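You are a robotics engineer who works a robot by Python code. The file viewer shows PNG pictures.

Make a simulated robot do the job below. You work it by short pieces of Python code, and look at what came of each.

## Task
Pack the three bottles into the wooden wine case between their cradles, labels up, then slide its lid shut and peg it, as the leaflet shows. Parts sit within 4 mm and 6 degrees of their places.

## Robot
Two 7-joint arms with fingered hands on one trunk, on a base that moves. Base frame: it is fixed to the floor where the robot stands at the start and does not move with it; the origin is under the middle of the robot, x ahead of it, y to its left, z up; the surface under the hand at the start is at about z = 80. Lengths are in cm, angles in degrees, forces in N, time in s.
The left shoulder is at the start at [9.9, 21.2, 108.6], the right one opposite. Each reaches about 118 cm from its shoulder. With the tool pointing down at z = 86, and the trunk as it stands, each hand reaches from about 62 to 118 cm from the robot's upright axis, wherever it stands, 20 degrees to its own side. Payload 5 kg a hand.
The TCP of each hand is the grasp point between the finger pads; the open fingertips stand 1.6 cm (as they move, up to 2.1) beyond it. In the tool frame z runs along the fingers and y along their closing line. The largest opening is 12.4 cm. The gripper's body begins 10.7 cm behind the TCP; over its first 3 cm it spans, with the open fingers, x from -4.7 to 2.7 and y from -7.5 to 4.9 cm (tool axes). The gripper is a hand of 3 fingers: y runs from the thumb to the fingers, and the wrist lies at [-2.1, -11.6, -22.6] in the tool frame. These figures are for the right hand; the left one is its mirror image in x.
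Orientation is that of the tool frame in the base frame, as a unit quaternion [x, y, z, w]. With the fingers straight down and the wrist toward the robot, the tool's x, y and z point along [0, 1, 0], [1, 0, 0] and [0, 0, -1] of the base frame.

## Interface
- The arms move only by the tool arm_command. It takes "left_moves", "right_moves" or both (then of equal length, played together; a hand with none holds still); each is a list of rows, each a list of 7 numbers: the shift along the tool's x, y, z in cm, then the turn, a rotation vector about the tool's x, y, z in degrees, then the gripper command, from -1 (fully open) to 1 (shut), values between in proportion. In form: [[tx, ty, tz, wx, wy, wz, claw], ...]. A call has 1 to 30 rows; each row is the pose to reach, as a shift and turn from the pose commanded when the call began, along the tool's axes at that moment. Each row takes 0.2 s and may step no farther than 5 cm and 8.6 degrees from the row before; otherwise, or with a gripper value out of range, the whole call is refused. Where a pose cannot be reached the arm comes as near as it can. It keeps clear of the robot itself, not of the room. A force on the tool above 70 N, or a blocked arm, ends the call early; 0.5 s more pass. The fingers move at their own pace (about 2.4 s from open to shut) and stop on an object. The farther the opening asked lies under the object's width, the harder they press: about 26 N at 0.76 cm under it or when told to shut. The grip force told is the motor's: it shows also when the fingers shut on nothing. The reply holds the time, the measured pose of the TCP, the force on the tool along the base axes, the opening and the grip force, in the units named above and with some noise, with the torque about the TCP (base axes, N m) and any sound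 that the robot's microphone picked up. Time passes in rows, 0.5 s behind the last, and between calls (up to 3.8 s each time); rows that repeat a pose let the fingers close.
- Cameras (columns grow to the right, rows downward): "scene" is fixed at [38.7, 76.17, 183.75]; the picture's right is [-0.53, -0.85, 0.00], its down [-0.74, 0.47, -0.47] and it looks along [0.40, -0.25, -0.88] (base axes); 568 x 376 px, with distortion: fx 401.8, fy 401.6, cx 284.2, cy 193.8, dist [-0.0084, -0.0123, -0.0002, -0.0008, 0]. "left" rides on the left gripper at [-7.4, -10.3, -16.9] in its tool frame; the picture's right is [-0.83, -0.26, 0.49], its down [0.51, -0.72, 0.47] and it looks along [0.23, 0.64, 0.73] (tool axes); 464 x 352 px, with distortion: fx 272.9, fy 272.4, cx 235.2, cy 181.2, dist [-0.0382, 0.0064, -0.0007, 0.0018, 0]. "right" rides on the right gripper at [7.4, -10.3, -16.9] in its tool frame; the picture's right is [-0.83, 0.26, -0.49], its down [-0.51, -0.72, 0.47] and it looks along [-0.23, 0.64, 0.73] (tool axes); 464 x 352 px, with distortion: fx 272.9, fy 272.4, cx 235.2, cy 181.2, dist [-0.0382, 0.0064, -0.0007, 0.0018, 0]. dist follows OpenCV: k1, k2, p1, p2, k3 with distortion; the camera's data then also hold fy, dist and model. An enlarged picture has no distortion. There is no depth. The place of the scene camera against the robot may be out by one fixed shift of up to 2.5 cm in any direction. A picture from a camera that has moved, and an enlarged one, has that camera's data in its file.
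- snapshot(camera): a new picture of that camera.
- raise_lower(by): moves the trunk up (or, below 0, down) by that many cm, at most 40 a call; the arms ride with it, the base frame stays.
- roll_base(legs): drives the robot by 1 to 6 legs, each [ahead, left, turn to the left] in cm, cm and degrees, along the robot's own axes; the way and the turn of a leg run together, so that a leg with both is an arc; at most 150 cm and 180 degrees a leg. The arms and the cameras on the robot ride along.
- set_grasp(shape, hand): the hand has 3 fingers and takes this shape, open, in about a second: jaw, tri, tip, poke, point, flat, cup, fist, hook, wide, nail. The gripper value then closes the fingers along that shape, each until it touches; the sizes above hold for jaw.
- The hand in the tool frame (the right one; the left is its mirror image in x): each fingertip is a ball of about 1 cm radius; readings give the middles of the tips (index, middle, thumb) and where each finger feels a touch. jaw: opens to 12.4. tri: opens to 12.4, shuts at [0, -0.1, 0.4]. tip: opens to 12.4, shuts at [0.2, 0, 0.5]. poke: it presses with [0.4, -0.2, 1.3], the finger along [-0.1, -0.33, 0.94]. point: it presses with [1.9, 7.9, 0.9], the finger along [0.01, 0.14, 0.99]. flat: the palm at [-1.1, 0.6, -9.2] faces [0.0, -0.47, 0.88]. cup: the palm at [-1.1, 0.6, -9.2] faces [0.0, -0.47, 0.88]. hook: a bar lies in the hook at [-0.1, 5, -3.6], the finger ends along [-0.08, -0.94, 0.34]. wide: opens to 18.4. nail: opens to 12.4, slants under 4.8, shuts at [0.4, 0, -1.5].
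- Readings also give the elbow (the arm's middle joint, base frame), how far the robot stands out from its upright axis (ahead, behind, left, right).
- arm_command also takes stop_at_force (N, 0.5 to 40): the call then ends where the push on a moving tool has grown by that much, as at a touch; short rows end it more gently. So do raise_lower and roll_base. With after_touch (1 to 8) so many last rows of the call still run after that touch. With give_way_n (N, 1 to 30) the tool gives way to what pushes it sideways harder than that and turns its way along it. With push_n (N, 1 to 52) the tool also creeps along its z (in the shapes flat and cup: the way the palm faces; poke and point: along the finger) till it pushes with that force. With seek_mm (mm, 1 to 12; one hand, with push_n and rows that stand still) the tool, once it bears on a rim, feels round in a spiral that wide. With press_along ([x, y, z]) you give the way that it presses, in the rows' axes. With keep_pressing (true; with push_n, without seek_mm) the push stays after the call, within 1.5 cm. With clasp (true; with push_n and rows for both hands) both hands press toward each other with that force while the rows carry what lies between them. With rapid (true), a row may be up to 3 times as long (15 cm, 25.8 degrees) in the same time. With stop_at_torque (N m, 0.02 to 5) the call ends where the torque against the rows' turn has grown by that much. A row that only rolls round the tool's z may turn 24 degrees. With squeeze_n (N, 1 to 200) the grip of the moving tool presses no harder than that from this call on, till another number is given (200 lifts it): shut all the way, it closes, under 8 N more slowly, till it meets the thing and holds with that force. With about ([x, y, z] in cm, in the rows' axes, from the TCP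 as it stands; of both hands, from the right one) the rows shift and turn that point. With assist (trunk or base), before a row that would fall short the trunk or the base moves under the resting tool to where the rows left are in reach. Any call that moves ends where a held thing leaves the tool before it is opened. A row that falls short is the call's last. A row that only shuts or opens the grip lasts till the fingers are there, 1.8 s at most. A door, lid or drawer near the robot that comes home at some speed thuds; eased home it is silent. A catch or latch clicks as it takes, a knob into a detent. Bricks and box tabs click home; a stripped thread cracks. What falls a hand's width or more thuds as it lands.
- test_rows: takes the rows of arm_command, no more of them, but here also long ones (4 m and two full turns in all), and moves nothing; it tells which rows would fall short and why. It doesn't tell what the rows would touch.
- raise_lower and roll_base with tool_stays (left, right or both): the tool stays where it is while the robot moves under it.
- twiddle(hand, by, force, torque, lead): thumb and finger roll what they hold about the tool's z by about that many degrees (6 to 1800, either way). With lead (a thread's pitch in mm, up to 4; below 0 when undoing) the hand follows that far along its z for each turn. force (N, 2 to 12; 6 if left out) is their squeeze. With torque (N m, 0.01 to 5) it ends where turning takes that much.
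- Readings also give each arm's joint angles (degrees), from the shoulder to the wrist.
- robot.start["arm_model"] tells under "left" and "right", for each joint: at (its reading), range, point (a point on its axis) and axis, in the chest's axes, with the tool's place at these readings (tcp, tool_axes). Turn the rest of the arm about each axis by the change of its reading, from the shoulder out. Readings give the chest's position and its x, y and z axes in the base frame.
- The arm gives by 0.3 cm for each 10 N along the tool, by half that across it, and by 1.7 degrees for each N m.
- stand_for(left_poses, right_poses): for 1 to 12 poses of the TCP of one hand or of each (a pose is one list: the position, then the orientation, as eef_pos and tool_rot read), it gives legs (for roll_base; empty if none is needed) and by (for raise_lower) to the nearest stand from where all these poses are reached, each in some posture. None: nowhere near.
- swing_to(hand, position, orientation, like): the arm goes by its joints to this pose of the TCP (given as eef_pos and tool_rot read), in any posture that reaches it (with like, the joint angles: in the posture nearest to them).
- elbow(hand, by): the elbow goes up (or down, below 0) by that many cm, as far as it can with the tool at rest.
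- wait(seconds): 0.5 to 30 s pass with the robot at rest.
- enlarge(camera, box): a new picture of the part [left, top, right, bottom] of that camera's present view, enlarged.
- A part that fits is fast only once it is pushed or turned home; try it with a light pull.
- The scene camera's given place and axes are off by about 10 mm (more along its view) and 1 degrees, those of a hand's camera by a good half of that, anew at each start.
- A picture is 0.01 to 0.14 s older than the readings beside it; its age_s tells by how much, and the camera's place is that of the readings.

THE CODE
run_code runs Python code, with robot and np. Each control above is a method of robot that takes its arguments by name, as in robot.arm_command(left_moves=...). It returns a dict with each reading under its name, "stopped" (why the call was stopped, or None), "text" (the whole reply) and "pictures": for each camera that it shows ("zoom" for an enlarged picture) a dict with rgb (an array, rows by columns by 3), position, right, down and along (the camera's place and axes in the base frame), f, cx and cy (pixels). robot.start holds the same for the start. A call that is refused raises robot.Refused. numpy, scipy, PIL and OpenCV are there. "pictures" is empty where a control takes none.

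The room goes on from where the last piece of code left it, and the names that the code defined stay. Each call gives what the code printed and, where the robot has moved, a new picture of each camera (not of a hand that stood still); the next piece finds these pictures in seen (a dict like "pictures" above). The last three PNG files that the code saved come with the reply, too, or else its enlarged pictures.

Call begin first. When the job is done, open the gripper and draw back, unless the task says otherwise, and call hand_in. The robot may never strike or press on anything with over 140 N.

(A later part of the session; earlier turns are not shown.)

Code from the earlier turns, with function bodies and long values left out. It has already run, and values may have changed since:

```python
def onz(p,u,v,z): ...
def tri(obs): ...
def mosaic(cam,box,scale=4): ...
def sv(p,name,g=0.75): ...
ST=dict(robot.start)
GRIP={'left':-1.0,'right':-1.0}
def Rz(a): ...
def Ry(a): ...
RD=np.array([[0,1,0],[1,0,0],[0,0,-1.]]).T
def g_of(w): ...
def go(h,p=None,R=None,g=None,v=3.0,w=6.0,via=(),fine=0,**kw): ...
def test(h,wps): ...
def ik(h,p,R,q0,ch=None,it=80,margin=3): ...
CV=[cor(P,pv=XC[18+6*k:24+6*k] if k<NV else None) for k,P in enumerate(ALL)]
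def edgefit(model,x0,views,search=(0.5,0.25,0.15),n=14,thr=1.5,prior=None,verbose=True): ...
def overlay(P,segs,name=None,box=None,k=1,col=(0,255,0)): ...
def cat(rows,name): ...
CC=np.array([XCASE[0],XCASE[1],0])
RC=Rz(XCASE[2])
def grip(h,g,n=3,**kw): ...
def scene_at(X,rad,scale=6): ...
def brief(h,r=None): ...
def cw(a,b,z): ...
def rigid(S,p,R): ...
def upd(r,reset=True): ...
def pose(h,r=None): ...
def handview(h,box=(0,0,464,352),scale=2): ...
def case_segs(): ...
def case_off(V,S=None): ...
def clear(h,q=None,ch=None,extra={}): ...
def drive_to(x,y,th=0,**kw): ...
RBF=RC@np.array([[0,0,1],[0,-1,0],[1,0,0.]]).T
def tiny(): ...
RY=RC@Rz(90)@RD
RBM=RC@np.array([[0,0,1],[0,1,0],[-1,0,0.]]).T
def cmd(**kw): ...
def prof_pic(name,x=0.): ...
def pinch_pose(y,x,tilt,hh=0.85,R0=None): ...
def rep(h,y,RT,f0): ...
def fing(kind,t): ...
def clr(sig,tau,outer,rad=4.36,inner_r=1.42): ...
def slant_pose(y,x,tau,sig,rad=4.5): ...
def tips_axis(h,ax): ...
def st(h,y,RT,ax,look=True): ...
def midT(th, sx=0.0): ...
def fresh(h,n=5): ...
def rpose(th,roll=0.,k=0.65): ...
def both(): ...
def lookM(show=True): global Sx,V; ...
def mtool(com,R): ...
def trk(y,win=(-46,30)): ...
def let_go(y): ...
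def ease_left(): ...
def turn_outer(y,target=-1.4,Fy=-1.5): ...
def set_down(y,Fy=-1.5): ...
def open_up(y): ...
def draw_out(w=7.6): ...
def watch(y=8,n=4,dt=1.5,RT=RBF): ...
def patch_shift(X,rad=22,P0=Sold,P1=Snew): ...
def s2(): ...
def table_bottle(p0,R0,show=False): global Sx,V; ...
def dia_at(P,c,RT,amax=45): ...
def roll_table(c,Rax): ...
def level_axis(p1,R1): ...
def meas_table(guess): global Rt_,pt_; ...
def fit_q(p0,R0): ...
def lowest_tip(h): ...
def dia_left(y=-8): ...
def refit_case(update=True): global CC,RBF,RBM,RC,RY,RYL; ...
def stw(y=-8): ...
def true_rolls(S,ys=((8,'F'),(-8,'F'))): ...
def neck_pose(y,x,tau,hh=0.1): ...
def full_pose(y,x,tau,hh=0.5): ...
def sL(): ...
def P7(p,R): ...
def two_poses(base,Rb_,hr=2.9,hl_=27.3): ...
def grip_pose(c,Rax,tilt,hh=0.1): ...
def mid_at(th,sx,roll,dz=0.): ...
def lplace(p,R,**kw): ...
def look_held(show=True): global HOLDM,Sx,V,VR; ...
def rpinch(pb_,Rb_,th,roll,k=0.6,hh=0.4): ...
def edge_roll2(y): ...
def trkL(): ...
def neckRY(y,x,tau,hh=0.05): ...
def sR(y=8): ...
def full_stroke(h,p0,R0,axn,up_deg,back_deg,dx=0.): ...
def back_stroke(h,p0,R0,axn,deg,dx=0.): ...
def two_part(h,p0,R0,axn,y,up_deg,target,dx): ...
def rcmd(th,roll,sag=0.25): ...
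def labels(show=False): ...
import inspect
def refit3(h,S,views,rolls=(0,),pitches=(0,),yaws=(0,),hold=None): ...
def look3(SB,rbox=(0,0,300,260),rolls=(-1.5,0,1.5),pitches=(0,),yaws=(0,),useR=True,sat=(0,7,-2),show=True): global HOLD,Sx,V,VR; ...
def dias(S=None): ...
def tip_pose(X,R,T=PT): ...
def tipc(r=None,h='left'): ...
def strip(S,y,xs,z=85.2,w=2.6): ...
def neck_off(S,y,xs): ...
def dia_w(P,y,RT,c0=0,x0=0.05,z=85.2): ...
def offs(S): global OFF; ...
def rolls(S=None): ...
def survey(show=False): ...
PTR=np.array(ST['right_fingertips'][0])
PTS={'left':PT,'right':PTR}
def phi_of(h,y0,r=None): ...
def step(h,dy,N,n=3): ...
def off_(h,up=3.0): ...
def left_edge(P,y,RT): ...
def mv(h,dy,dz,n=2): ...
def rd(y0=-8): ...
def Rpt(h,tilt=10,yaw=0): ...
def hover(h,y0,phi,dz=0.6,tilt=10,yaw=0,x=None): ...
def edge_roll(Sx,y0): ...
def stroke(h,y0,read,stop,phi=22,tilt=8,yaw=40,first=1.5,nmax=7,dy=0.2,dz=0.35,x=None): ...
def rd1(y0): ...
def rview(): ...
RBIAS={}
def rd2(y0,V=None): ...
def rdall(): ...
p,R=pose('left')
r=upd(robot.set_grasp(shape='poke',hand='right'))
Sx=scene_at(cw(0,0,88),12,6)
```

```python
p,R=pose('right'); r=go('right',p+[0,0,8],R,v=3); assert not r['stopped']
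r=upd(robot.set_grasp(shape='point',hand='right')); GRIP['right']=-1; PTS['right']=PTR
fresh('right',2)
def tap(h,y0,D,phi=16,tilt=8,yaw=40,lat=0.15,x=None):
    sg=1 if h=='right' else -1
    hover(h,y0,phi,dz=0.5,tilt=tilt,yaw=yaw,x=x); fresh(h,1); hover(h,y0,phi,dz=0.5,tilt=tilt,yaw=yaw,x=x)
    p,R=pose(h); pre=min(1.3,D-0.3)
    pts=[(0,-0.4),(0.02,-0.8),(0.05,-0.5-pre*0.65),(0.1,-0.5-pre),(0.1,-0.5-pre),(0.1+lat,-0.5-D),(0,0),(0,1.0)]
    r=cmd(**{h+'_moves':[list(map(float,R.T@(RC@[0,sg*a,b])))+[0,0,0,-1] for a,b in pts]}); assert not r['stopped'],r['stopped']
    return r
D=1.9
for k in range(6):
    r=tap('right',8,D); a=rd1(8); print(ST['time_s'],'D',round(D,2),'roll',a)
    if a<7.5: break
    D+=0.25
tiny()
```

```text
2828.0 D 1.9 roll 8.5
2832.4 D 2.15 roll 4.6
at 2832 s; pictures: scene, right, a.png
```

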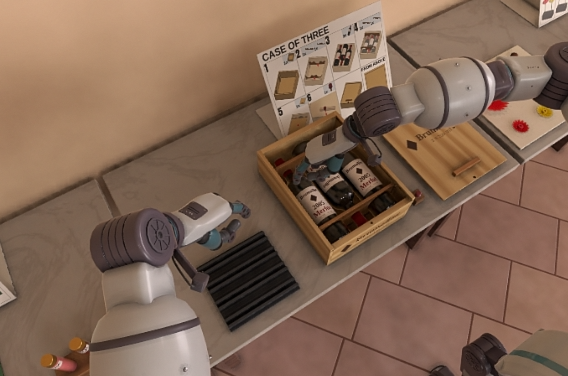

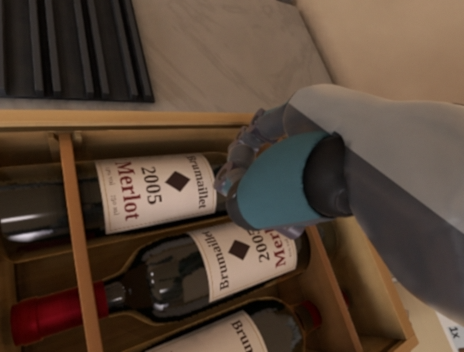

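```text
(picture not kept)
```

```python
def trim(h,y0,read,D,goal=1.5,n=6,inc=0.15,**kw):
    sg=1 if h=='right' else -1; a0=read()
    for k in range(n):
        if not sg*a0>goal: break
        tap(h,y0,D,**kw); a=read(); print(ST['time_s'],'D',round(D,2),'roll',a0,'->',a)
        m=sg*(a0-a); D+= inc if m<0.7 else (0 if m<2.2 else -0.4); a0=a
    return a0
trim('right',8,lambda:rd1(8),1.4); tiny()
```

```text
2836.4 D 1.4 roll 4.6 -> -5.1
at 2836 s; pictures: scene, a.png
```

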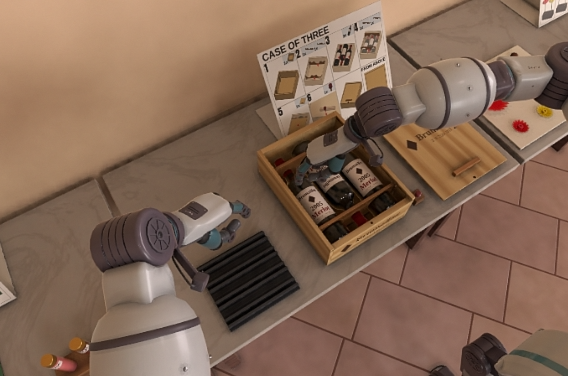

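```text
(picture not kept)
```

```python
p,R=pose('right')
r=go('right',cw(11,-20,110),RY,via=[(p+[0,0,10],R)],v=3,fine=1); assert not r['stopped']
fresh('right',3)
S=survey(False); KN=dict(zip((8,0,-8),[a[0] for a in rolls(S)]))
VR0=handview('right',(60,20,290,250),3); d2=case_off(VR0); VR0['position']=VR0['position']-d2
for y in(8,0,-8): RBIAS[y]=KN[y]-dia_w(VR0,y,RBF if y else RBM,0)[0]
def rd3(y0):
    """right-camera reading, with the camera's own drift taken out by the case outline"""
    V=rview(); d=edgefit(lambda x: rigid(case_segs(),CC+x[:3],RC),np.zeros(3),[V],search=(0.2,0.1),n=40,prior=[.1,.1,.1],verbose=False)
    V['position']=V['position']-d; a=[rd2(y,V) for y in(8,0,-8)]; rd3.all=a; return a[(8,0,-8).index(y0)]
fresh('left',2); hover('left',8,16,dz=1,tilt=8,yaw=40); fresh('left',2); rd3(8); print(rd3.all)
trim('left',8,lambda:rd3(8),0.65,inc=0.1,n=8,goal=1.8,lat=0.1); print(rd3.all); tiny()
```

```text
case step [-0.   -0.04 -0.01] now [80.89 35.44  0.  ] 0.93
necks [ 0.07  0.07 -0.06] t 2842.6 L,M,R roll(+right), x: [(-5.9, -0.18, 7636), (-9.4, -0.28, 7616), (-9.2, -0.05, 7542)]
n 204 med 0.49 x [ 0.05 -0.03 -0.06]
Traceback (most recent call last):
  File "code271", line 9, in rd3
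    V=rview(); d=edgefit(lambda x: rigid(case_segs(),CC+x[:3],RC),np.zeros(3),[V],search=(0.2,0.1),n=40,prior=[.1,.1,.1],verbose=False)
                 ~~~~~~~^^^^^^^^^^^^^^^^^^^^^^^^^^^^^^^^^^^^^^^^^^^^^^^^^^^^^^^^^^^^^^^^^^^^^^^^^^^^^^^^^^^^^^^^^^^^^^^^^^^^^^^^^^^^^^^
  File "code12", line 17, in edgefit
    prep(P); H,W=P['rgb'].shape[:2]
    ~~~~^^^
  File "code12", line 11, in prep
    if '_s' not in P: P['_s']=np.stack([gaussian_filter(bright(P['rgb'])[...,c].astype(np.float32),0.8) for c in range(3)],-1); P['_m']=handmask(P) if P.get('mask',True) else np.full(P['rgb'].shape[:2],255,np.uint8)
                                                                                                                                        ~~~~~~~~^^^
  File "code10", line 9, in handmask
    if P['hand']=='left': poly[:,0]=466-poly[:,0]
       ~^^^^^^^^
KeyError: 'hand'
at 2849 s; pictures: scene, right, left, a.png
```

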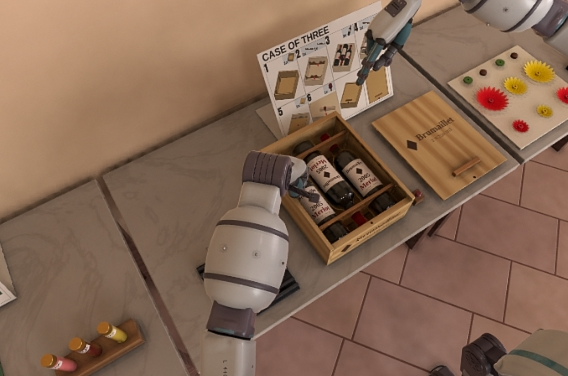

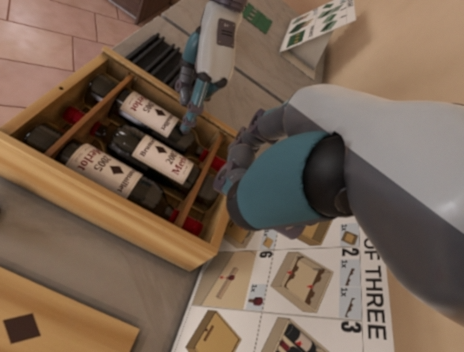

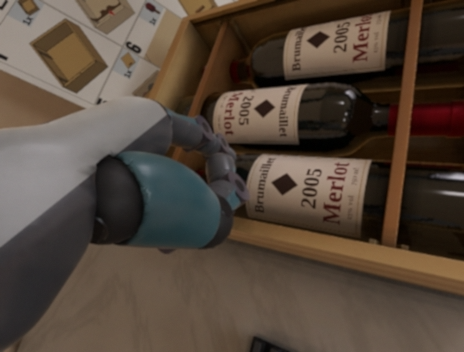

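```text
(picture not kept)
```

```python
def rview():
    V=mosaic('right',[60,20,290,250],3); V.update({k:VR0[k] for k in('position','right','down','along')}); V['mask']=False; V['hand']='right'; return V
rd3(8); print(rd3.all)
trim('left',8,lambda:rd3(8),0.7,inc=0.12,n=8,goal=1.8,lat=0.1); print(rd3.all); tiny()
```

```text
[-6.4, -9.7, -9.3]
2853.8 D 0.7 roll -6.4 -> -6.4
2857.6 D 0.82 roll -6.4 -> -6.5
2861.3 D 0.94 roll -6.5 -> -6.1
2865.5 D 1.06 roll -6.1 -> -6.0
2870.0 D 1.18 roll -6.0 -> 1.1
[1.1, -9.7, -10.0]
at 2870 s; pictures: scene, left, a.png
```

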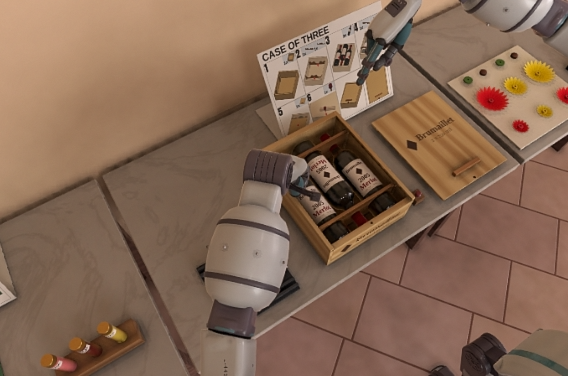

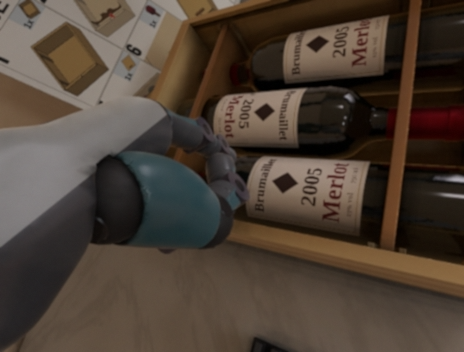

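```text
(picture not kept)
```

```python
def trim(h,y0,read,goal=1.8,n=6,inc=0.12,D=None,**kw):
    sg=1 if h=='right' else -1; a0=read()
    D0=lambda a: float(np.interp(abs(a),[3,4.5,6,7,8,8.8],[0.75,0.9,1.05,1.25,1.6,1.9]))
    D=D or D0(a0)
    for k in range(n):
        if not sg*a0>goal: break
        tap(h,y0,D,lat=0.15 if D>1.5 else 0.1,**kw); a=read(); print(ST['time_s'],'D',round(D,2),'roll',a0,'->',a,getattr(rd3,'all',''))
        m=sg*(a0-a); D=D+inc*(1.5 if D>1.5 else 1) if m<1.0 else min(D,max(D0(a),D-(D0(a0)-D0(a))-0.1)); a0=a
    return a0
hover('left',0,16,dz=1,tilt=8,yaw=40); fresh('left',2); rd3(0); print(rd3.all,clear('left'))
trim('left',0,lambda:rd3(0),n=7); tiny()
```

```text
[0.7, -10.0, -10.2] {}
2878.0 D 1.9 roll -10.0 -> -8.6 [0.8, -8.6, -10.2]
2883.5 D 1.82 roll -8.6 -> -8.2 [0.7, -8.2, -10.2]
2887.3 D 2.0 roll -8.2 -> -2.3 [1.0, -2.3, -10.3]
2892.3 D 0.98 roll -2.3 -> -1.3 [1.4, -1.3, -10.2]
at 2892 s; pictures: scene, left, a.png
```

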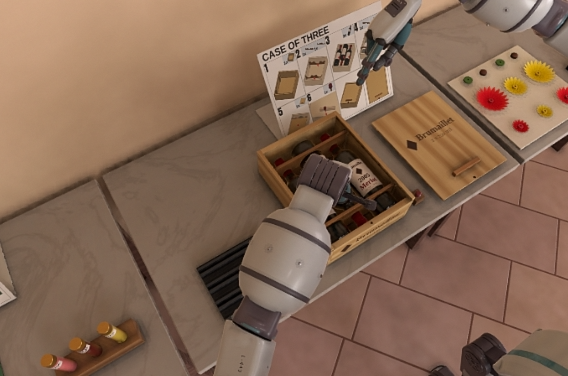

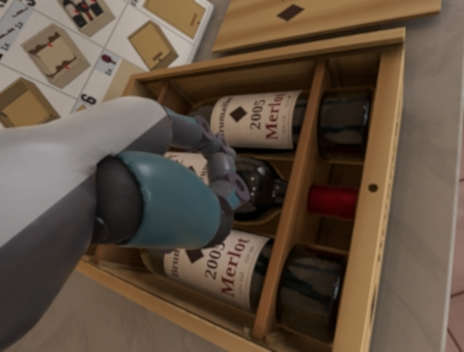

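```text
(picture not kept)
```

```python
hover('left',-8,16,dz=1,tilt=8,yaw=40); fresh('left',2); rd3(-8); print(rd3.all,clear('left'))
trim('left',-8,lambda:rd3(-8),n=6,D=2.0,goal=2.5)
p,R=pose('left')
r=go('left',cw(-8,36,108),Rpt('left',0,30),via=[(p+[0,0,5],R),(p+[0,8,12],R)],v=3); assert not r['stopped']
S=survey(True)
```

```text
[nan, nan, -10.3] {}
2900.5 D 2.0 roll -10.4 -> -9.2 [nan, nan, -9.2]
2904.6 D 1.9 roll -9.2 -> -8.5 [nan, nan, -8.5]
2909.4 D 2.08 roll -8.5 -> -8.2 [nan, nan, -8.2]
2913.8 D 2.26 roll -8.2 -> -6.5 [17.7, nan, -6.5]
2917.4 D 1.64 roll -6.5 -> 1.3 [nan, nan, 1.3]
case step [0.02 0.06 0.03] now [80.91 35.5   0.  ] 0.96
necks [ 0.07  0.1  -0.04] t 2922.2 L,M,R roll(+right), x: [(5.4, -0.15, 7561), (4.4, -0.15, 7639), (1.9, 0.03, 7555)]
at 2922 s; pictures: scene, left, a.png
```

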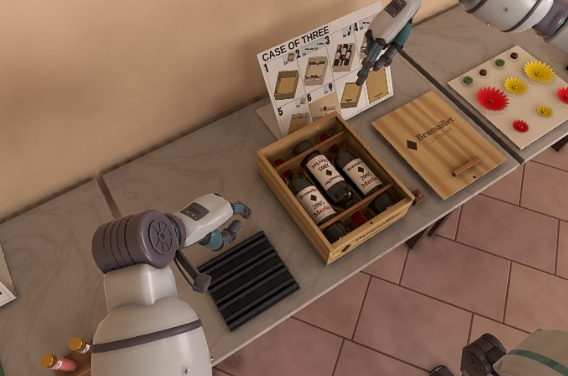

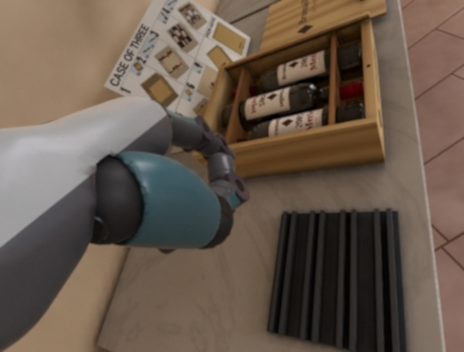

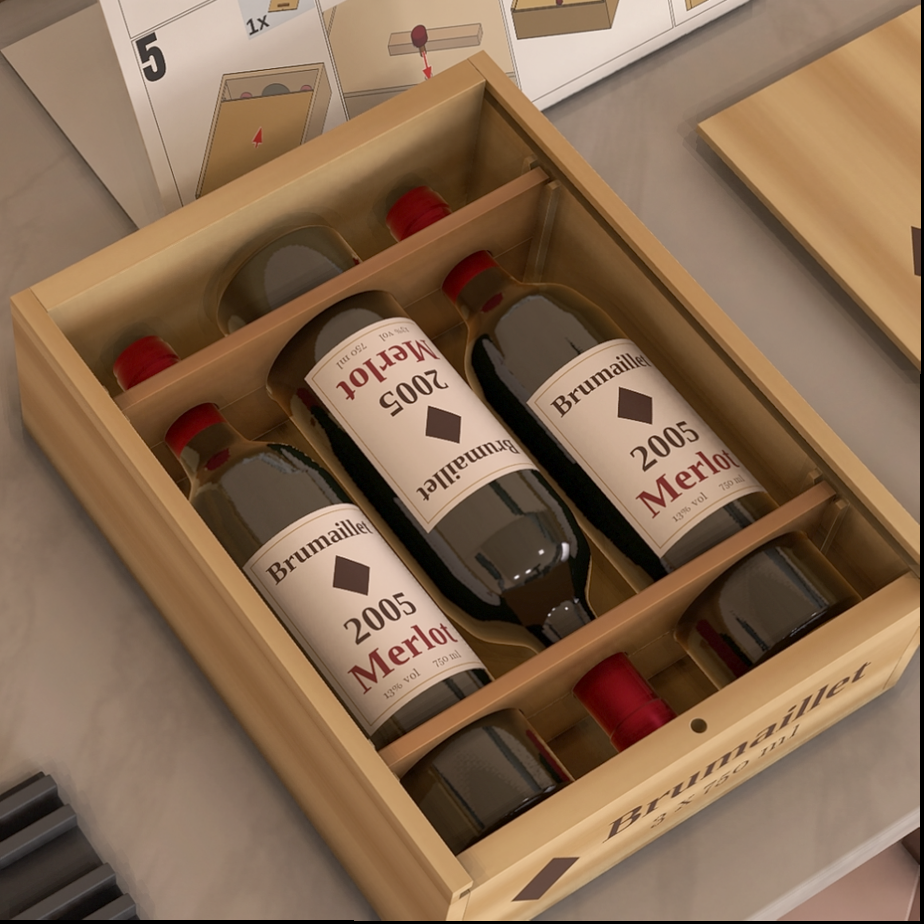

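```python
r=upd(robot.set_grasp(shape='jaw',hand='right')); GRIP['right']=-1
r=grip('right',g_of(2.0),3,squeeze_n=200)
print(ST['stands out'],ST['robot x, y, heading'])
fresh('right',2)
r=go('right',(76,-14,101),RY,v=3,fine=1); assert not r['stopped']; fresh('right',4); print(clear('right'))
LV1=handview('right',(0,0,464,352),2.5)
LS=scene_at((77,-4,81),22,6)
cat([[LV1['rgb'],LS['rgb']]],'a.png')
```

```text
[89.9, 27.2, 76.0, 54.4] [10.24, 24.08, 0.2]
{}
at 2933 s; pictures: scene, right, a.png
```

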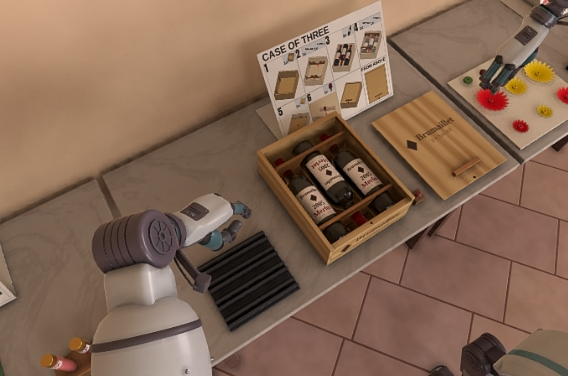

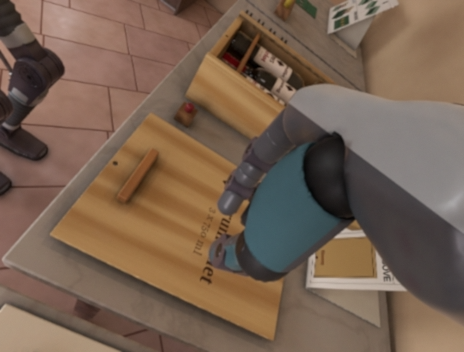

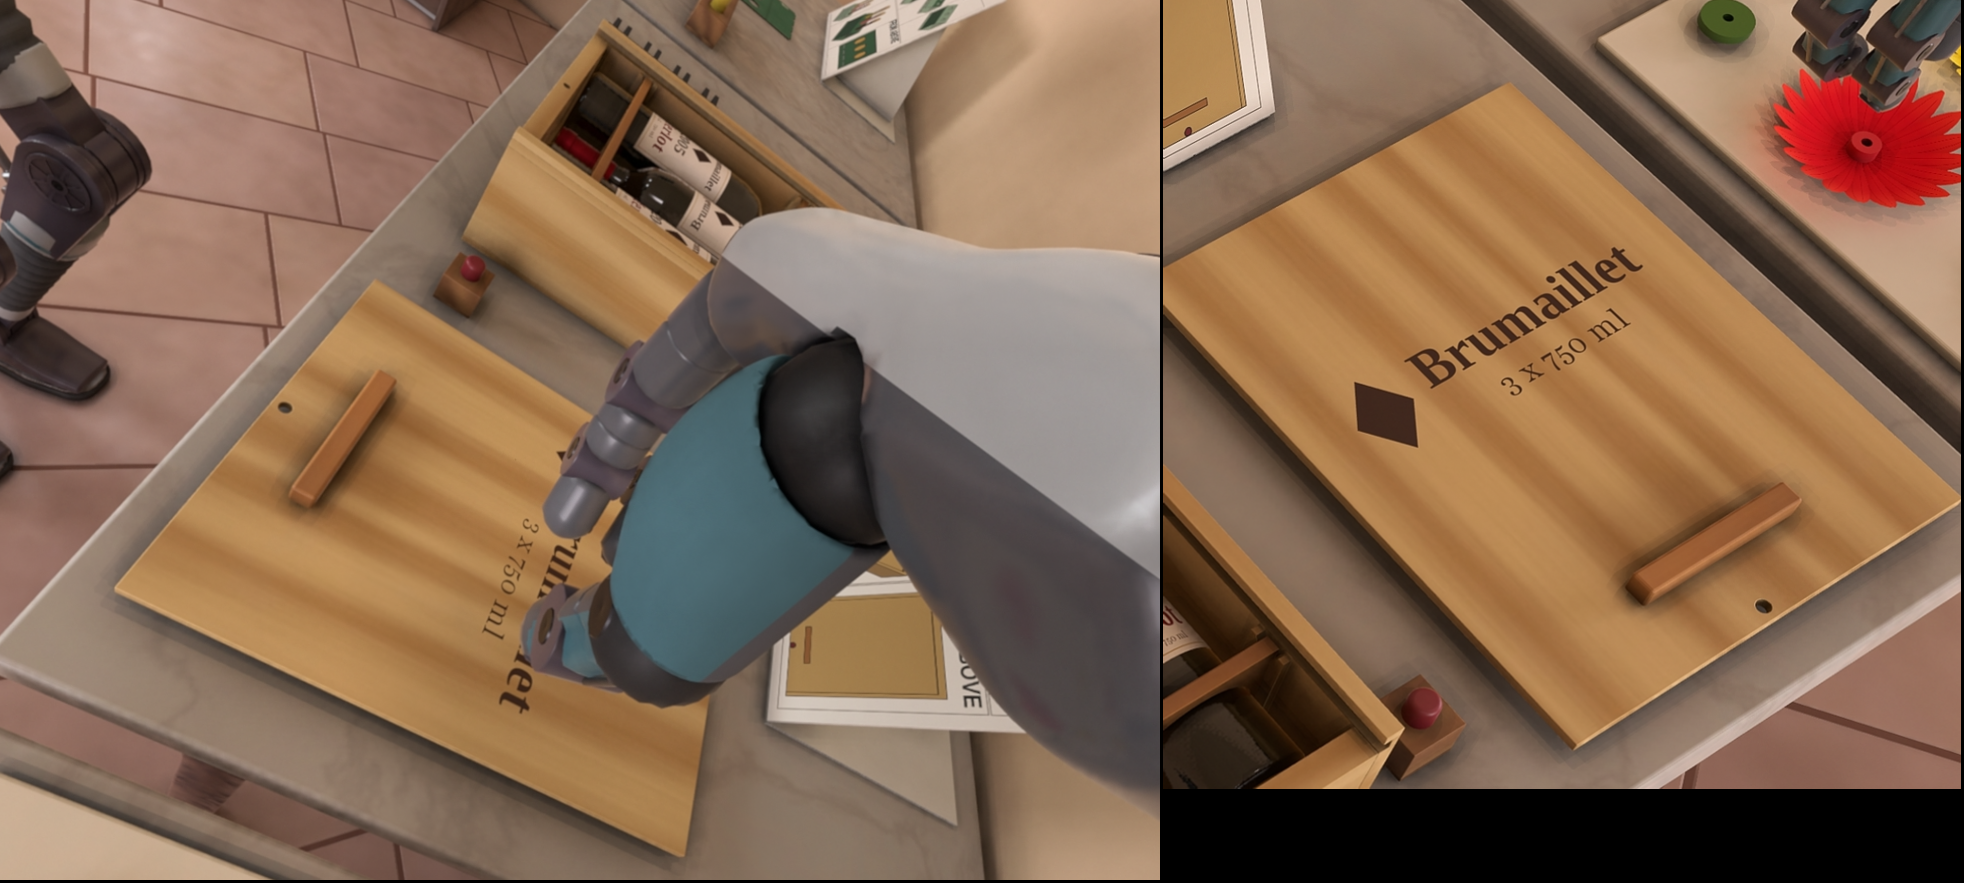

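```python
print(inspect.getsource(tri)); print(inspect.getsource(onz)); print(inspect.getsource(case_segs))
ox=1163
pairs={'nearL':((376,281),(1575-ox,746)),'nearR':((116,586),(1960-ox,503)),'farR':((686,852),(1509-ox,84)),'hole':((285,407),(1763-ox,606)),'peg':((473,264),(1421-ox,703))}
for k,(a,b) in pairs.items(): print(k,tri([(LV1,a),(LS,b)]))
r=go('right',(60,-6,93),Ry(-20)@RD,via=[((68,-12,101),Rz(45)@RD)],v=3,fine=1); print(r['stopped']); fresh('right',4); print(clear('right'),brief('right'))
LV2=handview('right',(0,0,464,352),2.5); sv(LV2,'a.png')
```

```text
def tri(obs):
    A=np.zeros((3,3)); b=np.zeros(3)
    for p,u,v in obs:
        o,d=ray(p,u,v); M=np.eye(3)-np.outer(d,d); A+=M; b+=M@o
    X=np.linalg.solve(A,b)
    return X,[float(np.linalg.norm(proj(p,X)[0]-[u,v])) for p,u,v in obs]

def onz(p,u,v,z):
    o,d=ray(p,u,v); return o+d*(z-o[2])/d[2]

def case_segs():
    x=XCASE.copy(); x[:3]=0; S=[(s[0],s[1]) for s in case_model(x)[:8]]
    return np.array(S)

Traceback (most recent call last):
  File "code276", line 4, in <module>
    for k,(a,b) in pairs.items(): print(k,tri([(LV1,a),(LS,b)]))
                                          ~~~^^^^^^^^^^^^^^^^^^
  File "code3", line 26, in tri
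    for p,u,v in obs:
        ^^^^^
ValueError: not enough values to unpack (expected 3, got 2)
at 2933 s; pictures: none, as the robot has not moved
```

```python
for k,(a,b) in pairs.items(): print(k,tri([(LV1,*a),(LS,*b)]))
r=go('right',(76,-14,110),RY,v=3); assert not r['stopped']
r=drive_to(0,0,0); assert not r['stopped']
fresh('right',2); fresh('left',2); print(brief('left')); print(brief('right'))
p,R=pose('right')
for nm,Rt in (('a',Ry(30)@RY),('b',Ry(40)@RY),('c',Ry(25)@Rz(25)@RY)):
    print(nm,test('right',[(p+[5,0,5],Rt)]).split('\n')[0], (Rt@[-0.23,0.64,0.73]).round(2))
```

```text
nearL (array([61.6 , 10.44, 82.16]), [0.9147948784656724, 1.355711687277427])
nearR (array([ 61.71, -15.05,  82.03]), [1.2413659325661048, 1.0789204518269817])
farR (array([ 94.13, -14.73,  82.41]), [1.9914821559669764, 1.9658481264185337])
hole (array([62.43, -2.35, 82.32]), [0.2464314440243098, 0.2904475412541332])
peg (array([66.55, 15.93, 83.76]), [1.2596633805792725, 2.046946004112538])
drive None [0.23, -0.29, 0.3] dt 3.200000000000273
left p=[ 61.94  47.03 107.96] z=[-0. -0. -1.] y=[ 0.52 -0.86  0.  ] F=[-0.04, 0.39, -0.26] T=[0.02, 0.01, 0.0] open=11.91 gf=0.0 q=[89.7, 82.2, -43.3, 103.3, 113.1, -77.9, -38.7] touch=None stop=None
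right p=[ 65.89 -38.24 109.97] z=[-0.01  0.   -1.  ] y=[-0.02  1.    0.  ] F=[0.4, 0.48, 0.29] T=[-0.01, -0.02, 0.01] open=2.16 gf=0.1 q=[111.1, 68.6, -62.9, 94.5, 121.7, -91.9, -59.8] touch=None stop=None
a every row is in reach [-0.18  0.64 -0.74]
b every row is in reach [-0.3   0.64 -0.7 ]
c every row is in reach [-0.37  0.68 -0.63]
at 2940 s; pictures: scene, right, left
```

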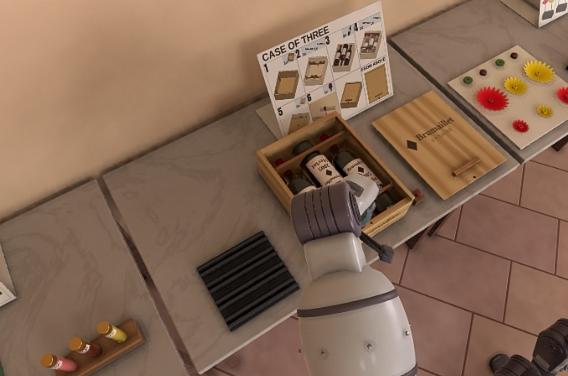

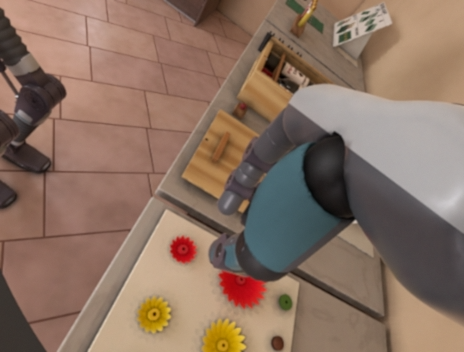

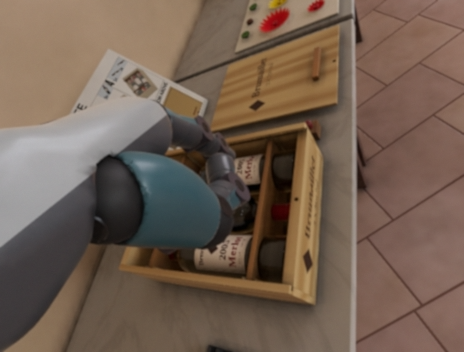

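```python
p,R=pose('right'); r=go('right',p+[5,0,5],Ry(35)@Rz(15)@RY,v=3); print(r['stopped'],brief('right'))
fresh('right',2); V=handview('right',(0,0,464,352),2)
segs=[((x,-45,0),(x,45,0)) for x in(-60,-30,0)]+[((-60,y,0),(0,y,0)) for y in(-45,45)]
overlay(V,np.array(segs,float),'a.png');
```

```text
* right hand out of reach, approached as far as the arm can row 9 (row 9: joint 5, 6 at its end (1 is at the shoulder); short by 0.4 cm and 2.0 degrees)
STOPPED: right hand out of reach, approached as far as the arm can
right hand out of reach, approached as far as the arm can right p=[ 70.68 -38.1  114.69] z=[-0.55  0.   -0.83] y=[-0.21  0.97  0.15] F=[0.7, -0.5, 0.6] T=[-0.01, -0.01, 0.0] open=2.16 gf=0.0 q=[145.6, 42.1, -129.2, 56.7, 163.1, -115.3, -78.7] touch=None stop=right hand out of reach, approached as far as the arm can
at 2944 s; pictures: scene, right, a.png
```

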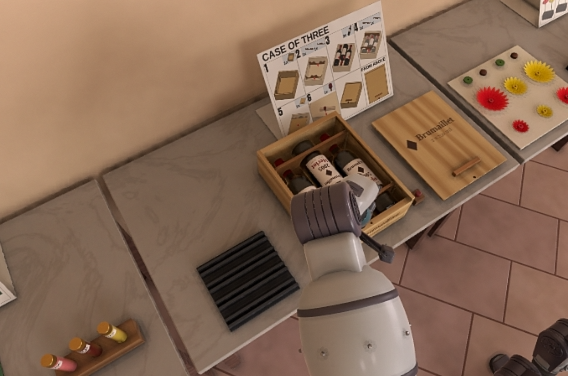

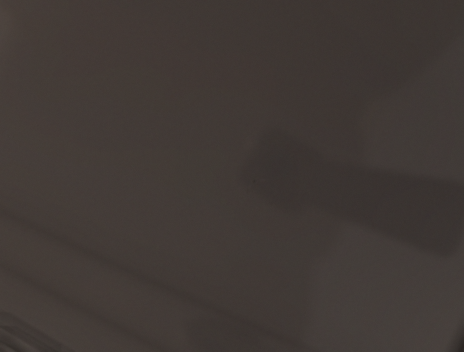

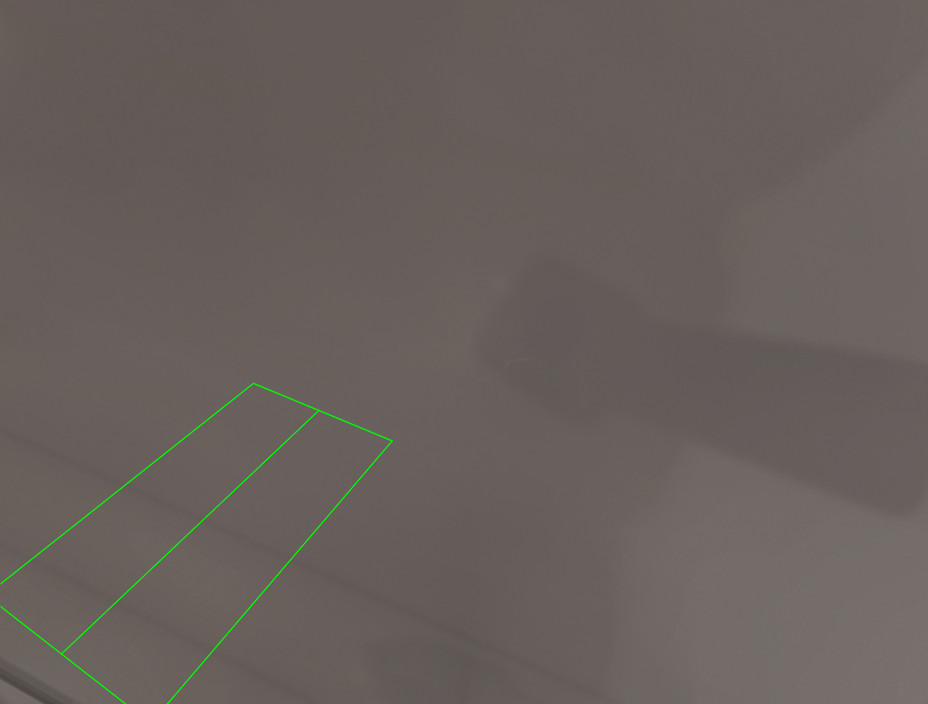

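```python
r=go('right',(66,-38,112),RY,v=3); print(r['stopped'],brief('right'))
q0=np.array(ST['right_joint angles'])
for P_ in((85,-10,115),(75,0,118),(85,-30,115),(60,-60,110),(30,-75,90)):
  for nm,Rt in(('RY25',Ry(25)@RY),('RY35',Ry(35)@RY),('RD55',Ry(55)@RD),('RD70',Ry(70)@RD),('R45',Ry(45)@Rz(45)@RD)):
    q,ok=ik('right',np.array(P_,float),Rt,q0)
    if ok: print(P_,nm,q.round(0),(Rt@[-0.23,0.64,0.73]).round(2))
```

```text
None right p=[ 66.02 -37.99 111.99] z=[ 0.  0. -1.] y=[-0.02  1.    0.  ] F=[0.4, 0.5, -0.3] T=[-0.02, 0.0, 0.0] open=2.16 gf=0.1 q=[147.8, 69.2, -107.8, 94.2, 134.1, -82.3, -66.8] touch=None stop=None
(85, -10, 115) RY25 [ 135.   18. -108.   37.  152. -101.  -59.] [-0.11  0.64 -0.75]
(85, -10, 115) RD55 [ 140.    7. -127.   31.  135. -108.   19.] [-0.23 -0.23 -0.94]
(85, -10, 115) R45 [ 138.   16. -116.   38.  147.  -98.  -14.] [-0.08  0.29 -0.95]
(75, 0, 118) RY25 [ 141.   25. -105.   67.  153.  -84.  -44.] [-0.11  0.64 -0.75]
(75, 0, 118) RY35 [ 138.   21. -106.   60.  159.  -92.  -41.] [-0.24  0.64 -0.72]
(75, 0, 118) RD55 [ 151.   11. -124.   60.  140.  -99.   38.] [-0.23 -0.23 -0.94]
(75, 0, 118) RD70 [ 147.    4. -134.   46.  155. -112.   31.] [-0.47 -0.23 -0.85]
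(75, 0, 118) R45 [ 147.   22. -115.   66.  148.  -84.    2.] [-0.08  0.29 -0.95]
(85, -30, 115) RD55 [ 140.   18. -128.   29.  128. -110.    5.] [-0.23 -0.23 -0.94]
(85, -30, 115) R45 [ 137.   24. -118.   27.  143. -109.  -29.] [-0.08  0.29 -0.95]
(60, -60, 110) RY25 [ 155.   66. -132.   65.  144. -112.  -82.] [-0.11  0.64 -0.75]
(60, -60, 110) RD55 [ 157.   66. -127.   77.  106. -108.    7.] [-0.23 -0.23 -0.94]
(60, -60, 110) R45 [ 150.   68. -120.   68.  126. -108.  -33.] [-0.08  0.29 -0.95]
(30, -75, 90) RY25 [ 125.  102. -106.   82.  120. -112.  -99.] [-0.11  0.64 -0.75]
(30, -75, 90) RY35 [  83.   97.  -75.   78.  125. -112.  -99.] [-0.24  0.64 -0.72]
(30, -75, 90) RD55 [ 150.  109. -118.   98.   78. -109.   -9.] [-0.23 -0.23 -0.94]
(30, -75, 90) RD70 [ 131.   99. -113.   92.   84. -111.   -7.] [-0.47 -0.23 -0.85]
(30, -75, 90) R45 [ 149.  106. -120.   86.  103. -110.  -49.] [-0.08  0.29 -0.95]
at 2946 s; pictures: scene, right
```

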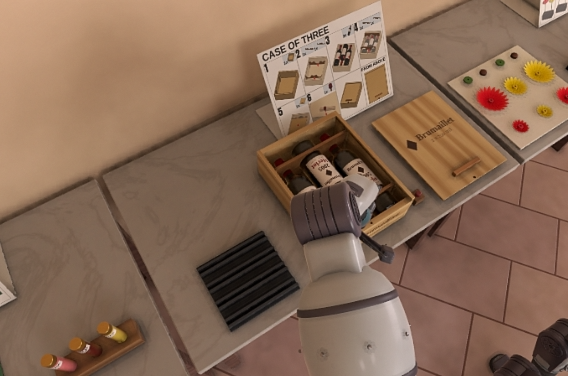

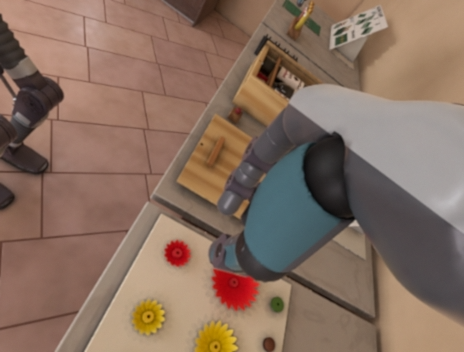

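```python
r=go('right',(75,0,118),Ry(30)@RY,v=3); print(r['stopped'],brief('right'))
fresh('right',2); V=handview('right',(0,0,464,352),2)
overlay(V,np.array(segs,float),'a.png');
```

```text
None right p=[ 75.13  -0.11 118.13] z=[-0.5   0.   -0.87] y=[-0.02  1.    0.01] F=[-0.3, 0.6, 0.6] T=[0.0, 0.0, 0.0] open=2.16 gf=0.0 q=[131.7, 23.8, -89.8, 62.7, 143.8, -92.1, -35.9] touch=None stop=None
at 2951 s; pictures: scene, right, a.png
```

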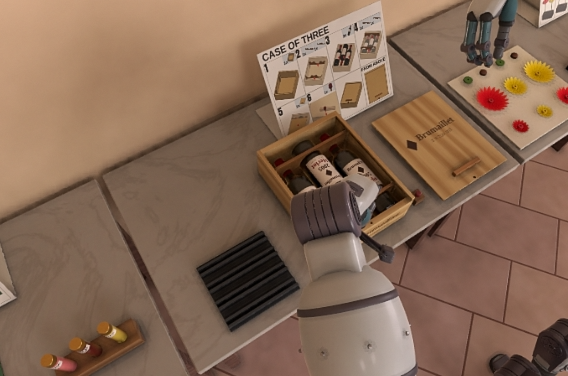

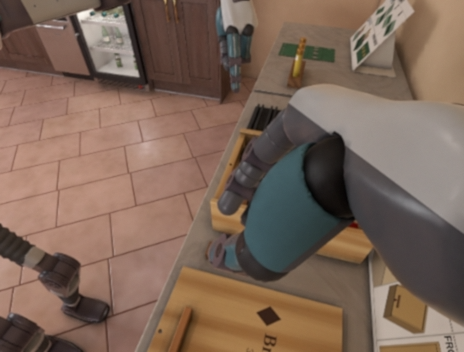

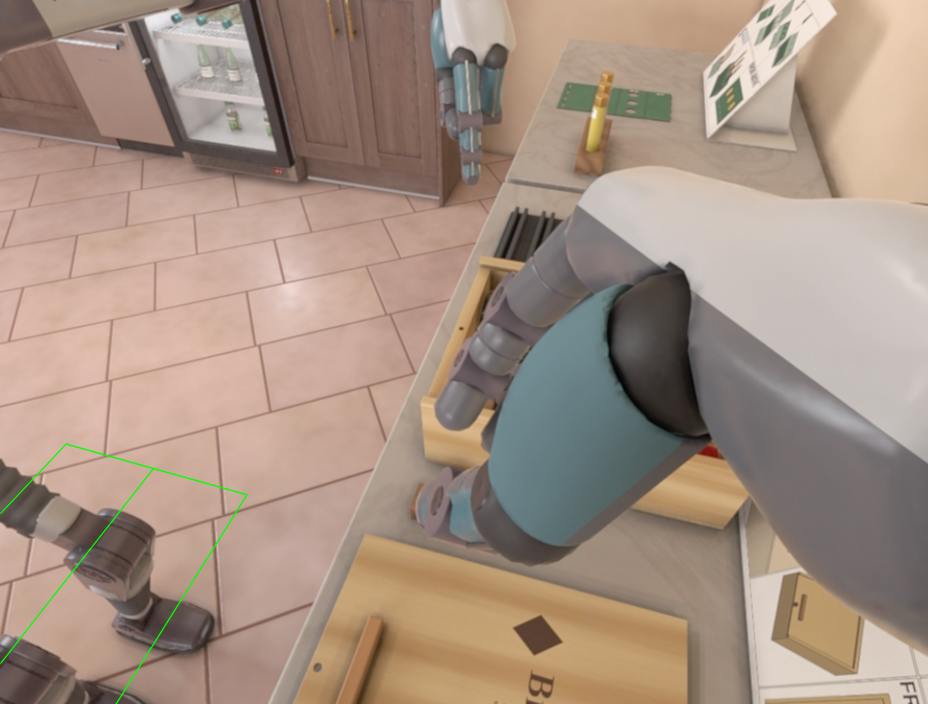

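```python
r=go('right',(72,-12,112),Rz(30)@RD,v=3); assert not r['stopped']
r=drive_to(-26,-5,0,stop_at_force=10); assert not r['stopped']
fresh('right',2); fresh('left',2); print(brief('right'))
Rv=Ry(-25)@RD
print(test('right',[((56,-13,93),Rv)]))
r=go('right',(56,-13,93),Rv,v=3,fine=1); assert not r['stopped']; fresh('right',4); print(clear('right'),brief('right'))
LV2=handview('right',(0,60,300,352),4); sv(LV2,'a.png')
```

```text
drive None [-25.85, -4.24, -0.2] dt 5.900000000000091
right p=[ 45.84 -17.38 111.94] z=[ 0.  0. -1.] y=[0.87 0.49 0.  ] F=[-0.24, 0.21, 0.13] T=[-0.03, 0.01, 0.01] open=2.16 gf=0.1 q=[150.9, 50.9, -109.9, 113.7, 88.0, -55.2, 36.6] touch=None stop=None
every row is in reach
right fingertips at the last pose, as now bent (base frame): [[57.9, -12.2, 93.5], [58.0, -14.6, 93.4], [54.2, -13.1, 91.7]]
{} right p=[ 56.13 -13.09  92.92] z=[ 0.42 -0.   -0.91] y=[ 0.91 -0.    0.42] F=[0.07, 0.17, -0.01] T=[0.01, 0.03, 0.0] open=2.16 gf=0.0 q=[127.1, 39.9, -112.7, 114.3, 20.7, -67.2, 99.9] touch=None stop=None
at 2967 s; pictures: scene, right, left, a.png
```

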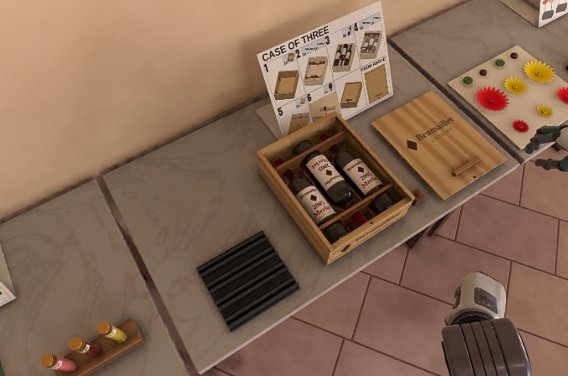

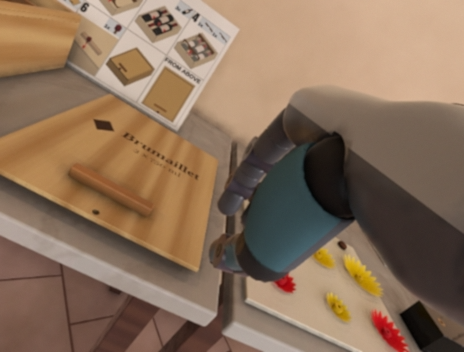

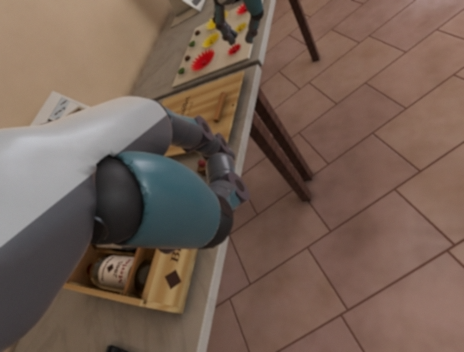

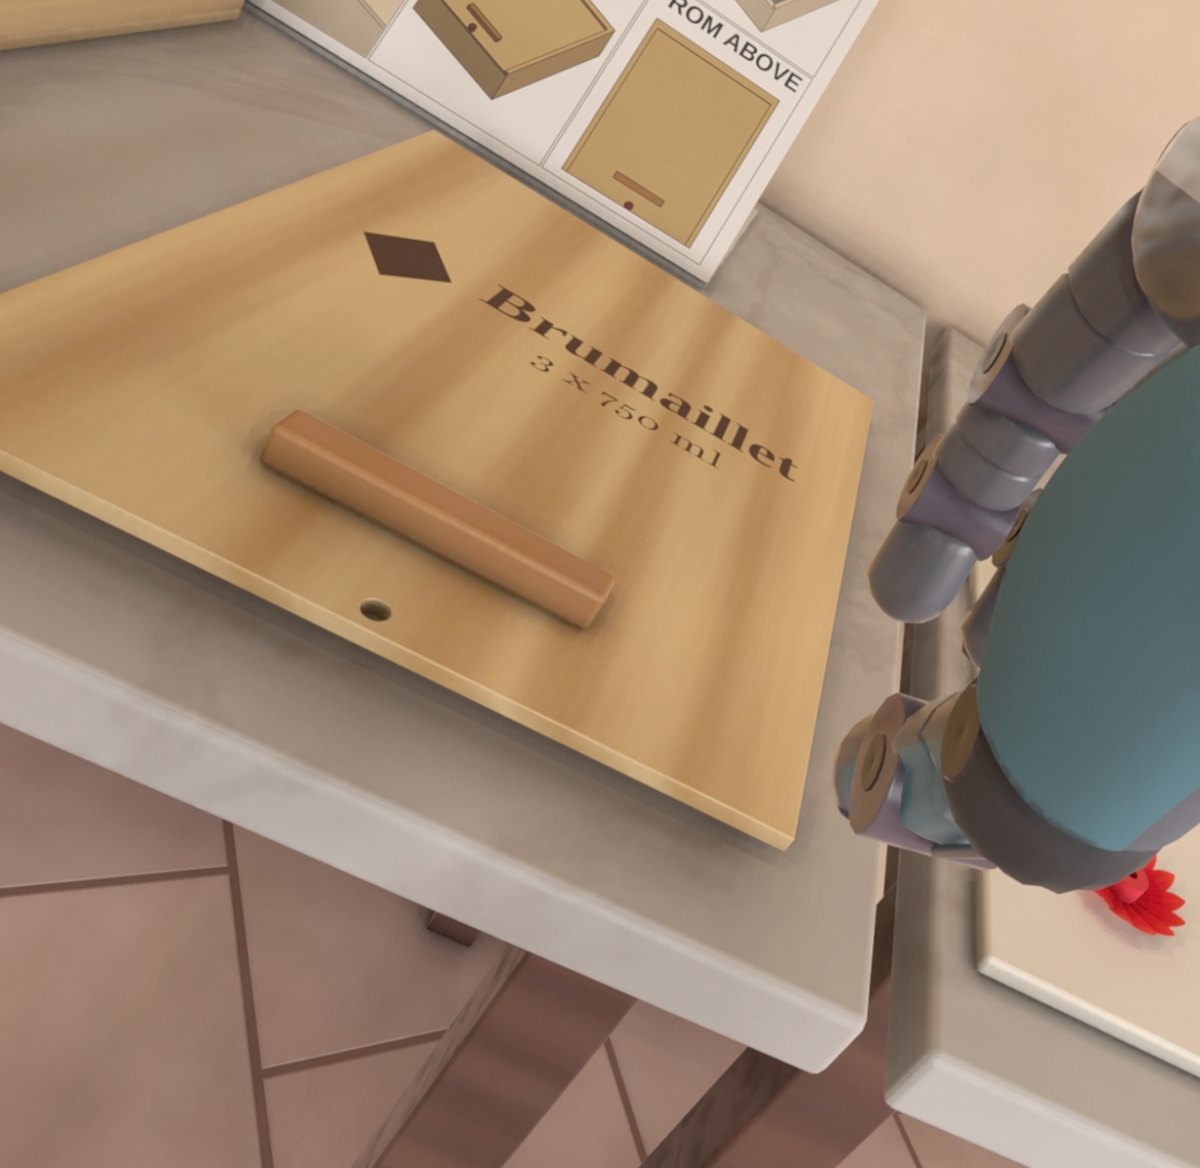

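```python
LS=scene_at((77,-3,81),25,6)
def lid_world(x):
    p=np.array([x[0],x[1],x[2]]); R=Rz(x[3])@Ry(x[7]); L,W,T=x[4:7]; w=W/2; f=lambda *a:p+R@np.array(a,float)
    S=[]
    for a,b in(((0,-w,0),(0,w,0)),((L,-w,0),(L,w,0)),((0,w,0),(L,w,0)),((0,-w,0),(L,-w,0))): S.append((f(*a),f(*b)))
    S.append((f(0,-w,-T),f(0,w,-T),lambda P:P['position'][0]<50))
    S.append((f(0,w,-T),f(L,w,-T),lambda P:P['position'][1]>25))
    S.append((f(0,-w,-T),f(L,-w,-T),lambda P:P['position'][1]<-24))
    return S
x0=[61.65,-2.3,82.2,0.4,32.5,25.5,0.55,0]
views=[LV1,LV2,LS]+[CV[i] for i in(3,4,5,6)]
XLID=edgefit(lid_world,x0,views,search=(0.3,0.15,0.1),n=30)
cat([[overlay(LV2,lid_world(XLID))[250:950],overlay(LS,lid_world(XLID))]],'a.png')
print([np.round(v['position']) for v in views])
```

```text
n 627 med 0.26 x [61.62 -2.37 82.31  0.51 32.46 25.64  0.61 -0.11]
[array([ 70., -25., 118.]), array([ 39.,  -7., 104.]), array([ 40.,  76., 181.]), array([ 49.,  11., 117.]), array([ 56.,  19., 119.]), array([ 55.,  -8., 117.]), array([ 59., -20., 117.])]
at 2967 s; pictures: none, as the robot has not moved
```

```python
PL0=np.array(XLID[:3]); RL0=Rz(XLID[3]); LL,LW,LT=32.46,25.64,0.6
def box_segs(xc,yc,l,w,h):
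    c=[(xc+a*w/2,yc+b*l/2) for a,b in((-1,-1),(-1,1),(1,1),(1,-1))]; S=[]
    for i in range(4):
        a,b=c[i],c[(i+1)%4]; S+=[((*a,h),(*b,h)),((*a,0),(*b,0)),((*a,0),(*a,h))]
    return np.array(S,float)
zl=PL0[2]
for nm,P,uv in(('near bottom L',LV2,(262,462)),('near bottom R',LV2,(585,629)),('hole',LV2,(375,609))):
    print(nm,RL0.T@(onz(P,*uv,zl)-PL0))
print('topR far',RL0.T@(tri([(LV2,613,578),(LV1,313,506)])[0]-PL0),'topL far',RL0.T@(tri([(LV2,298,410),(LV1,396,376)])[0]-PL0))
HB=box_segs(4.0,0,9.0,1.2,1.2)
S_=lid_world(XLID)+rigid(HB,PL0,RL0)
cat([[overlay(LV2,S_,box=(200,350,700,700),k=2),overlay(LV1,S_,box=(230,330,460,560),k=3)]],'a.png')
```

```text
near bottom L [3.95 4.73 0.  ]
near bottom R [ 3.93 -5.11  0.  ]
hole [ 0.76 -0.13  0.  ]
topR far [ 5.33 -5.12  1.04] topL far [5.02 4.87 1.46]
at 2967 s; pictures: a.png
```

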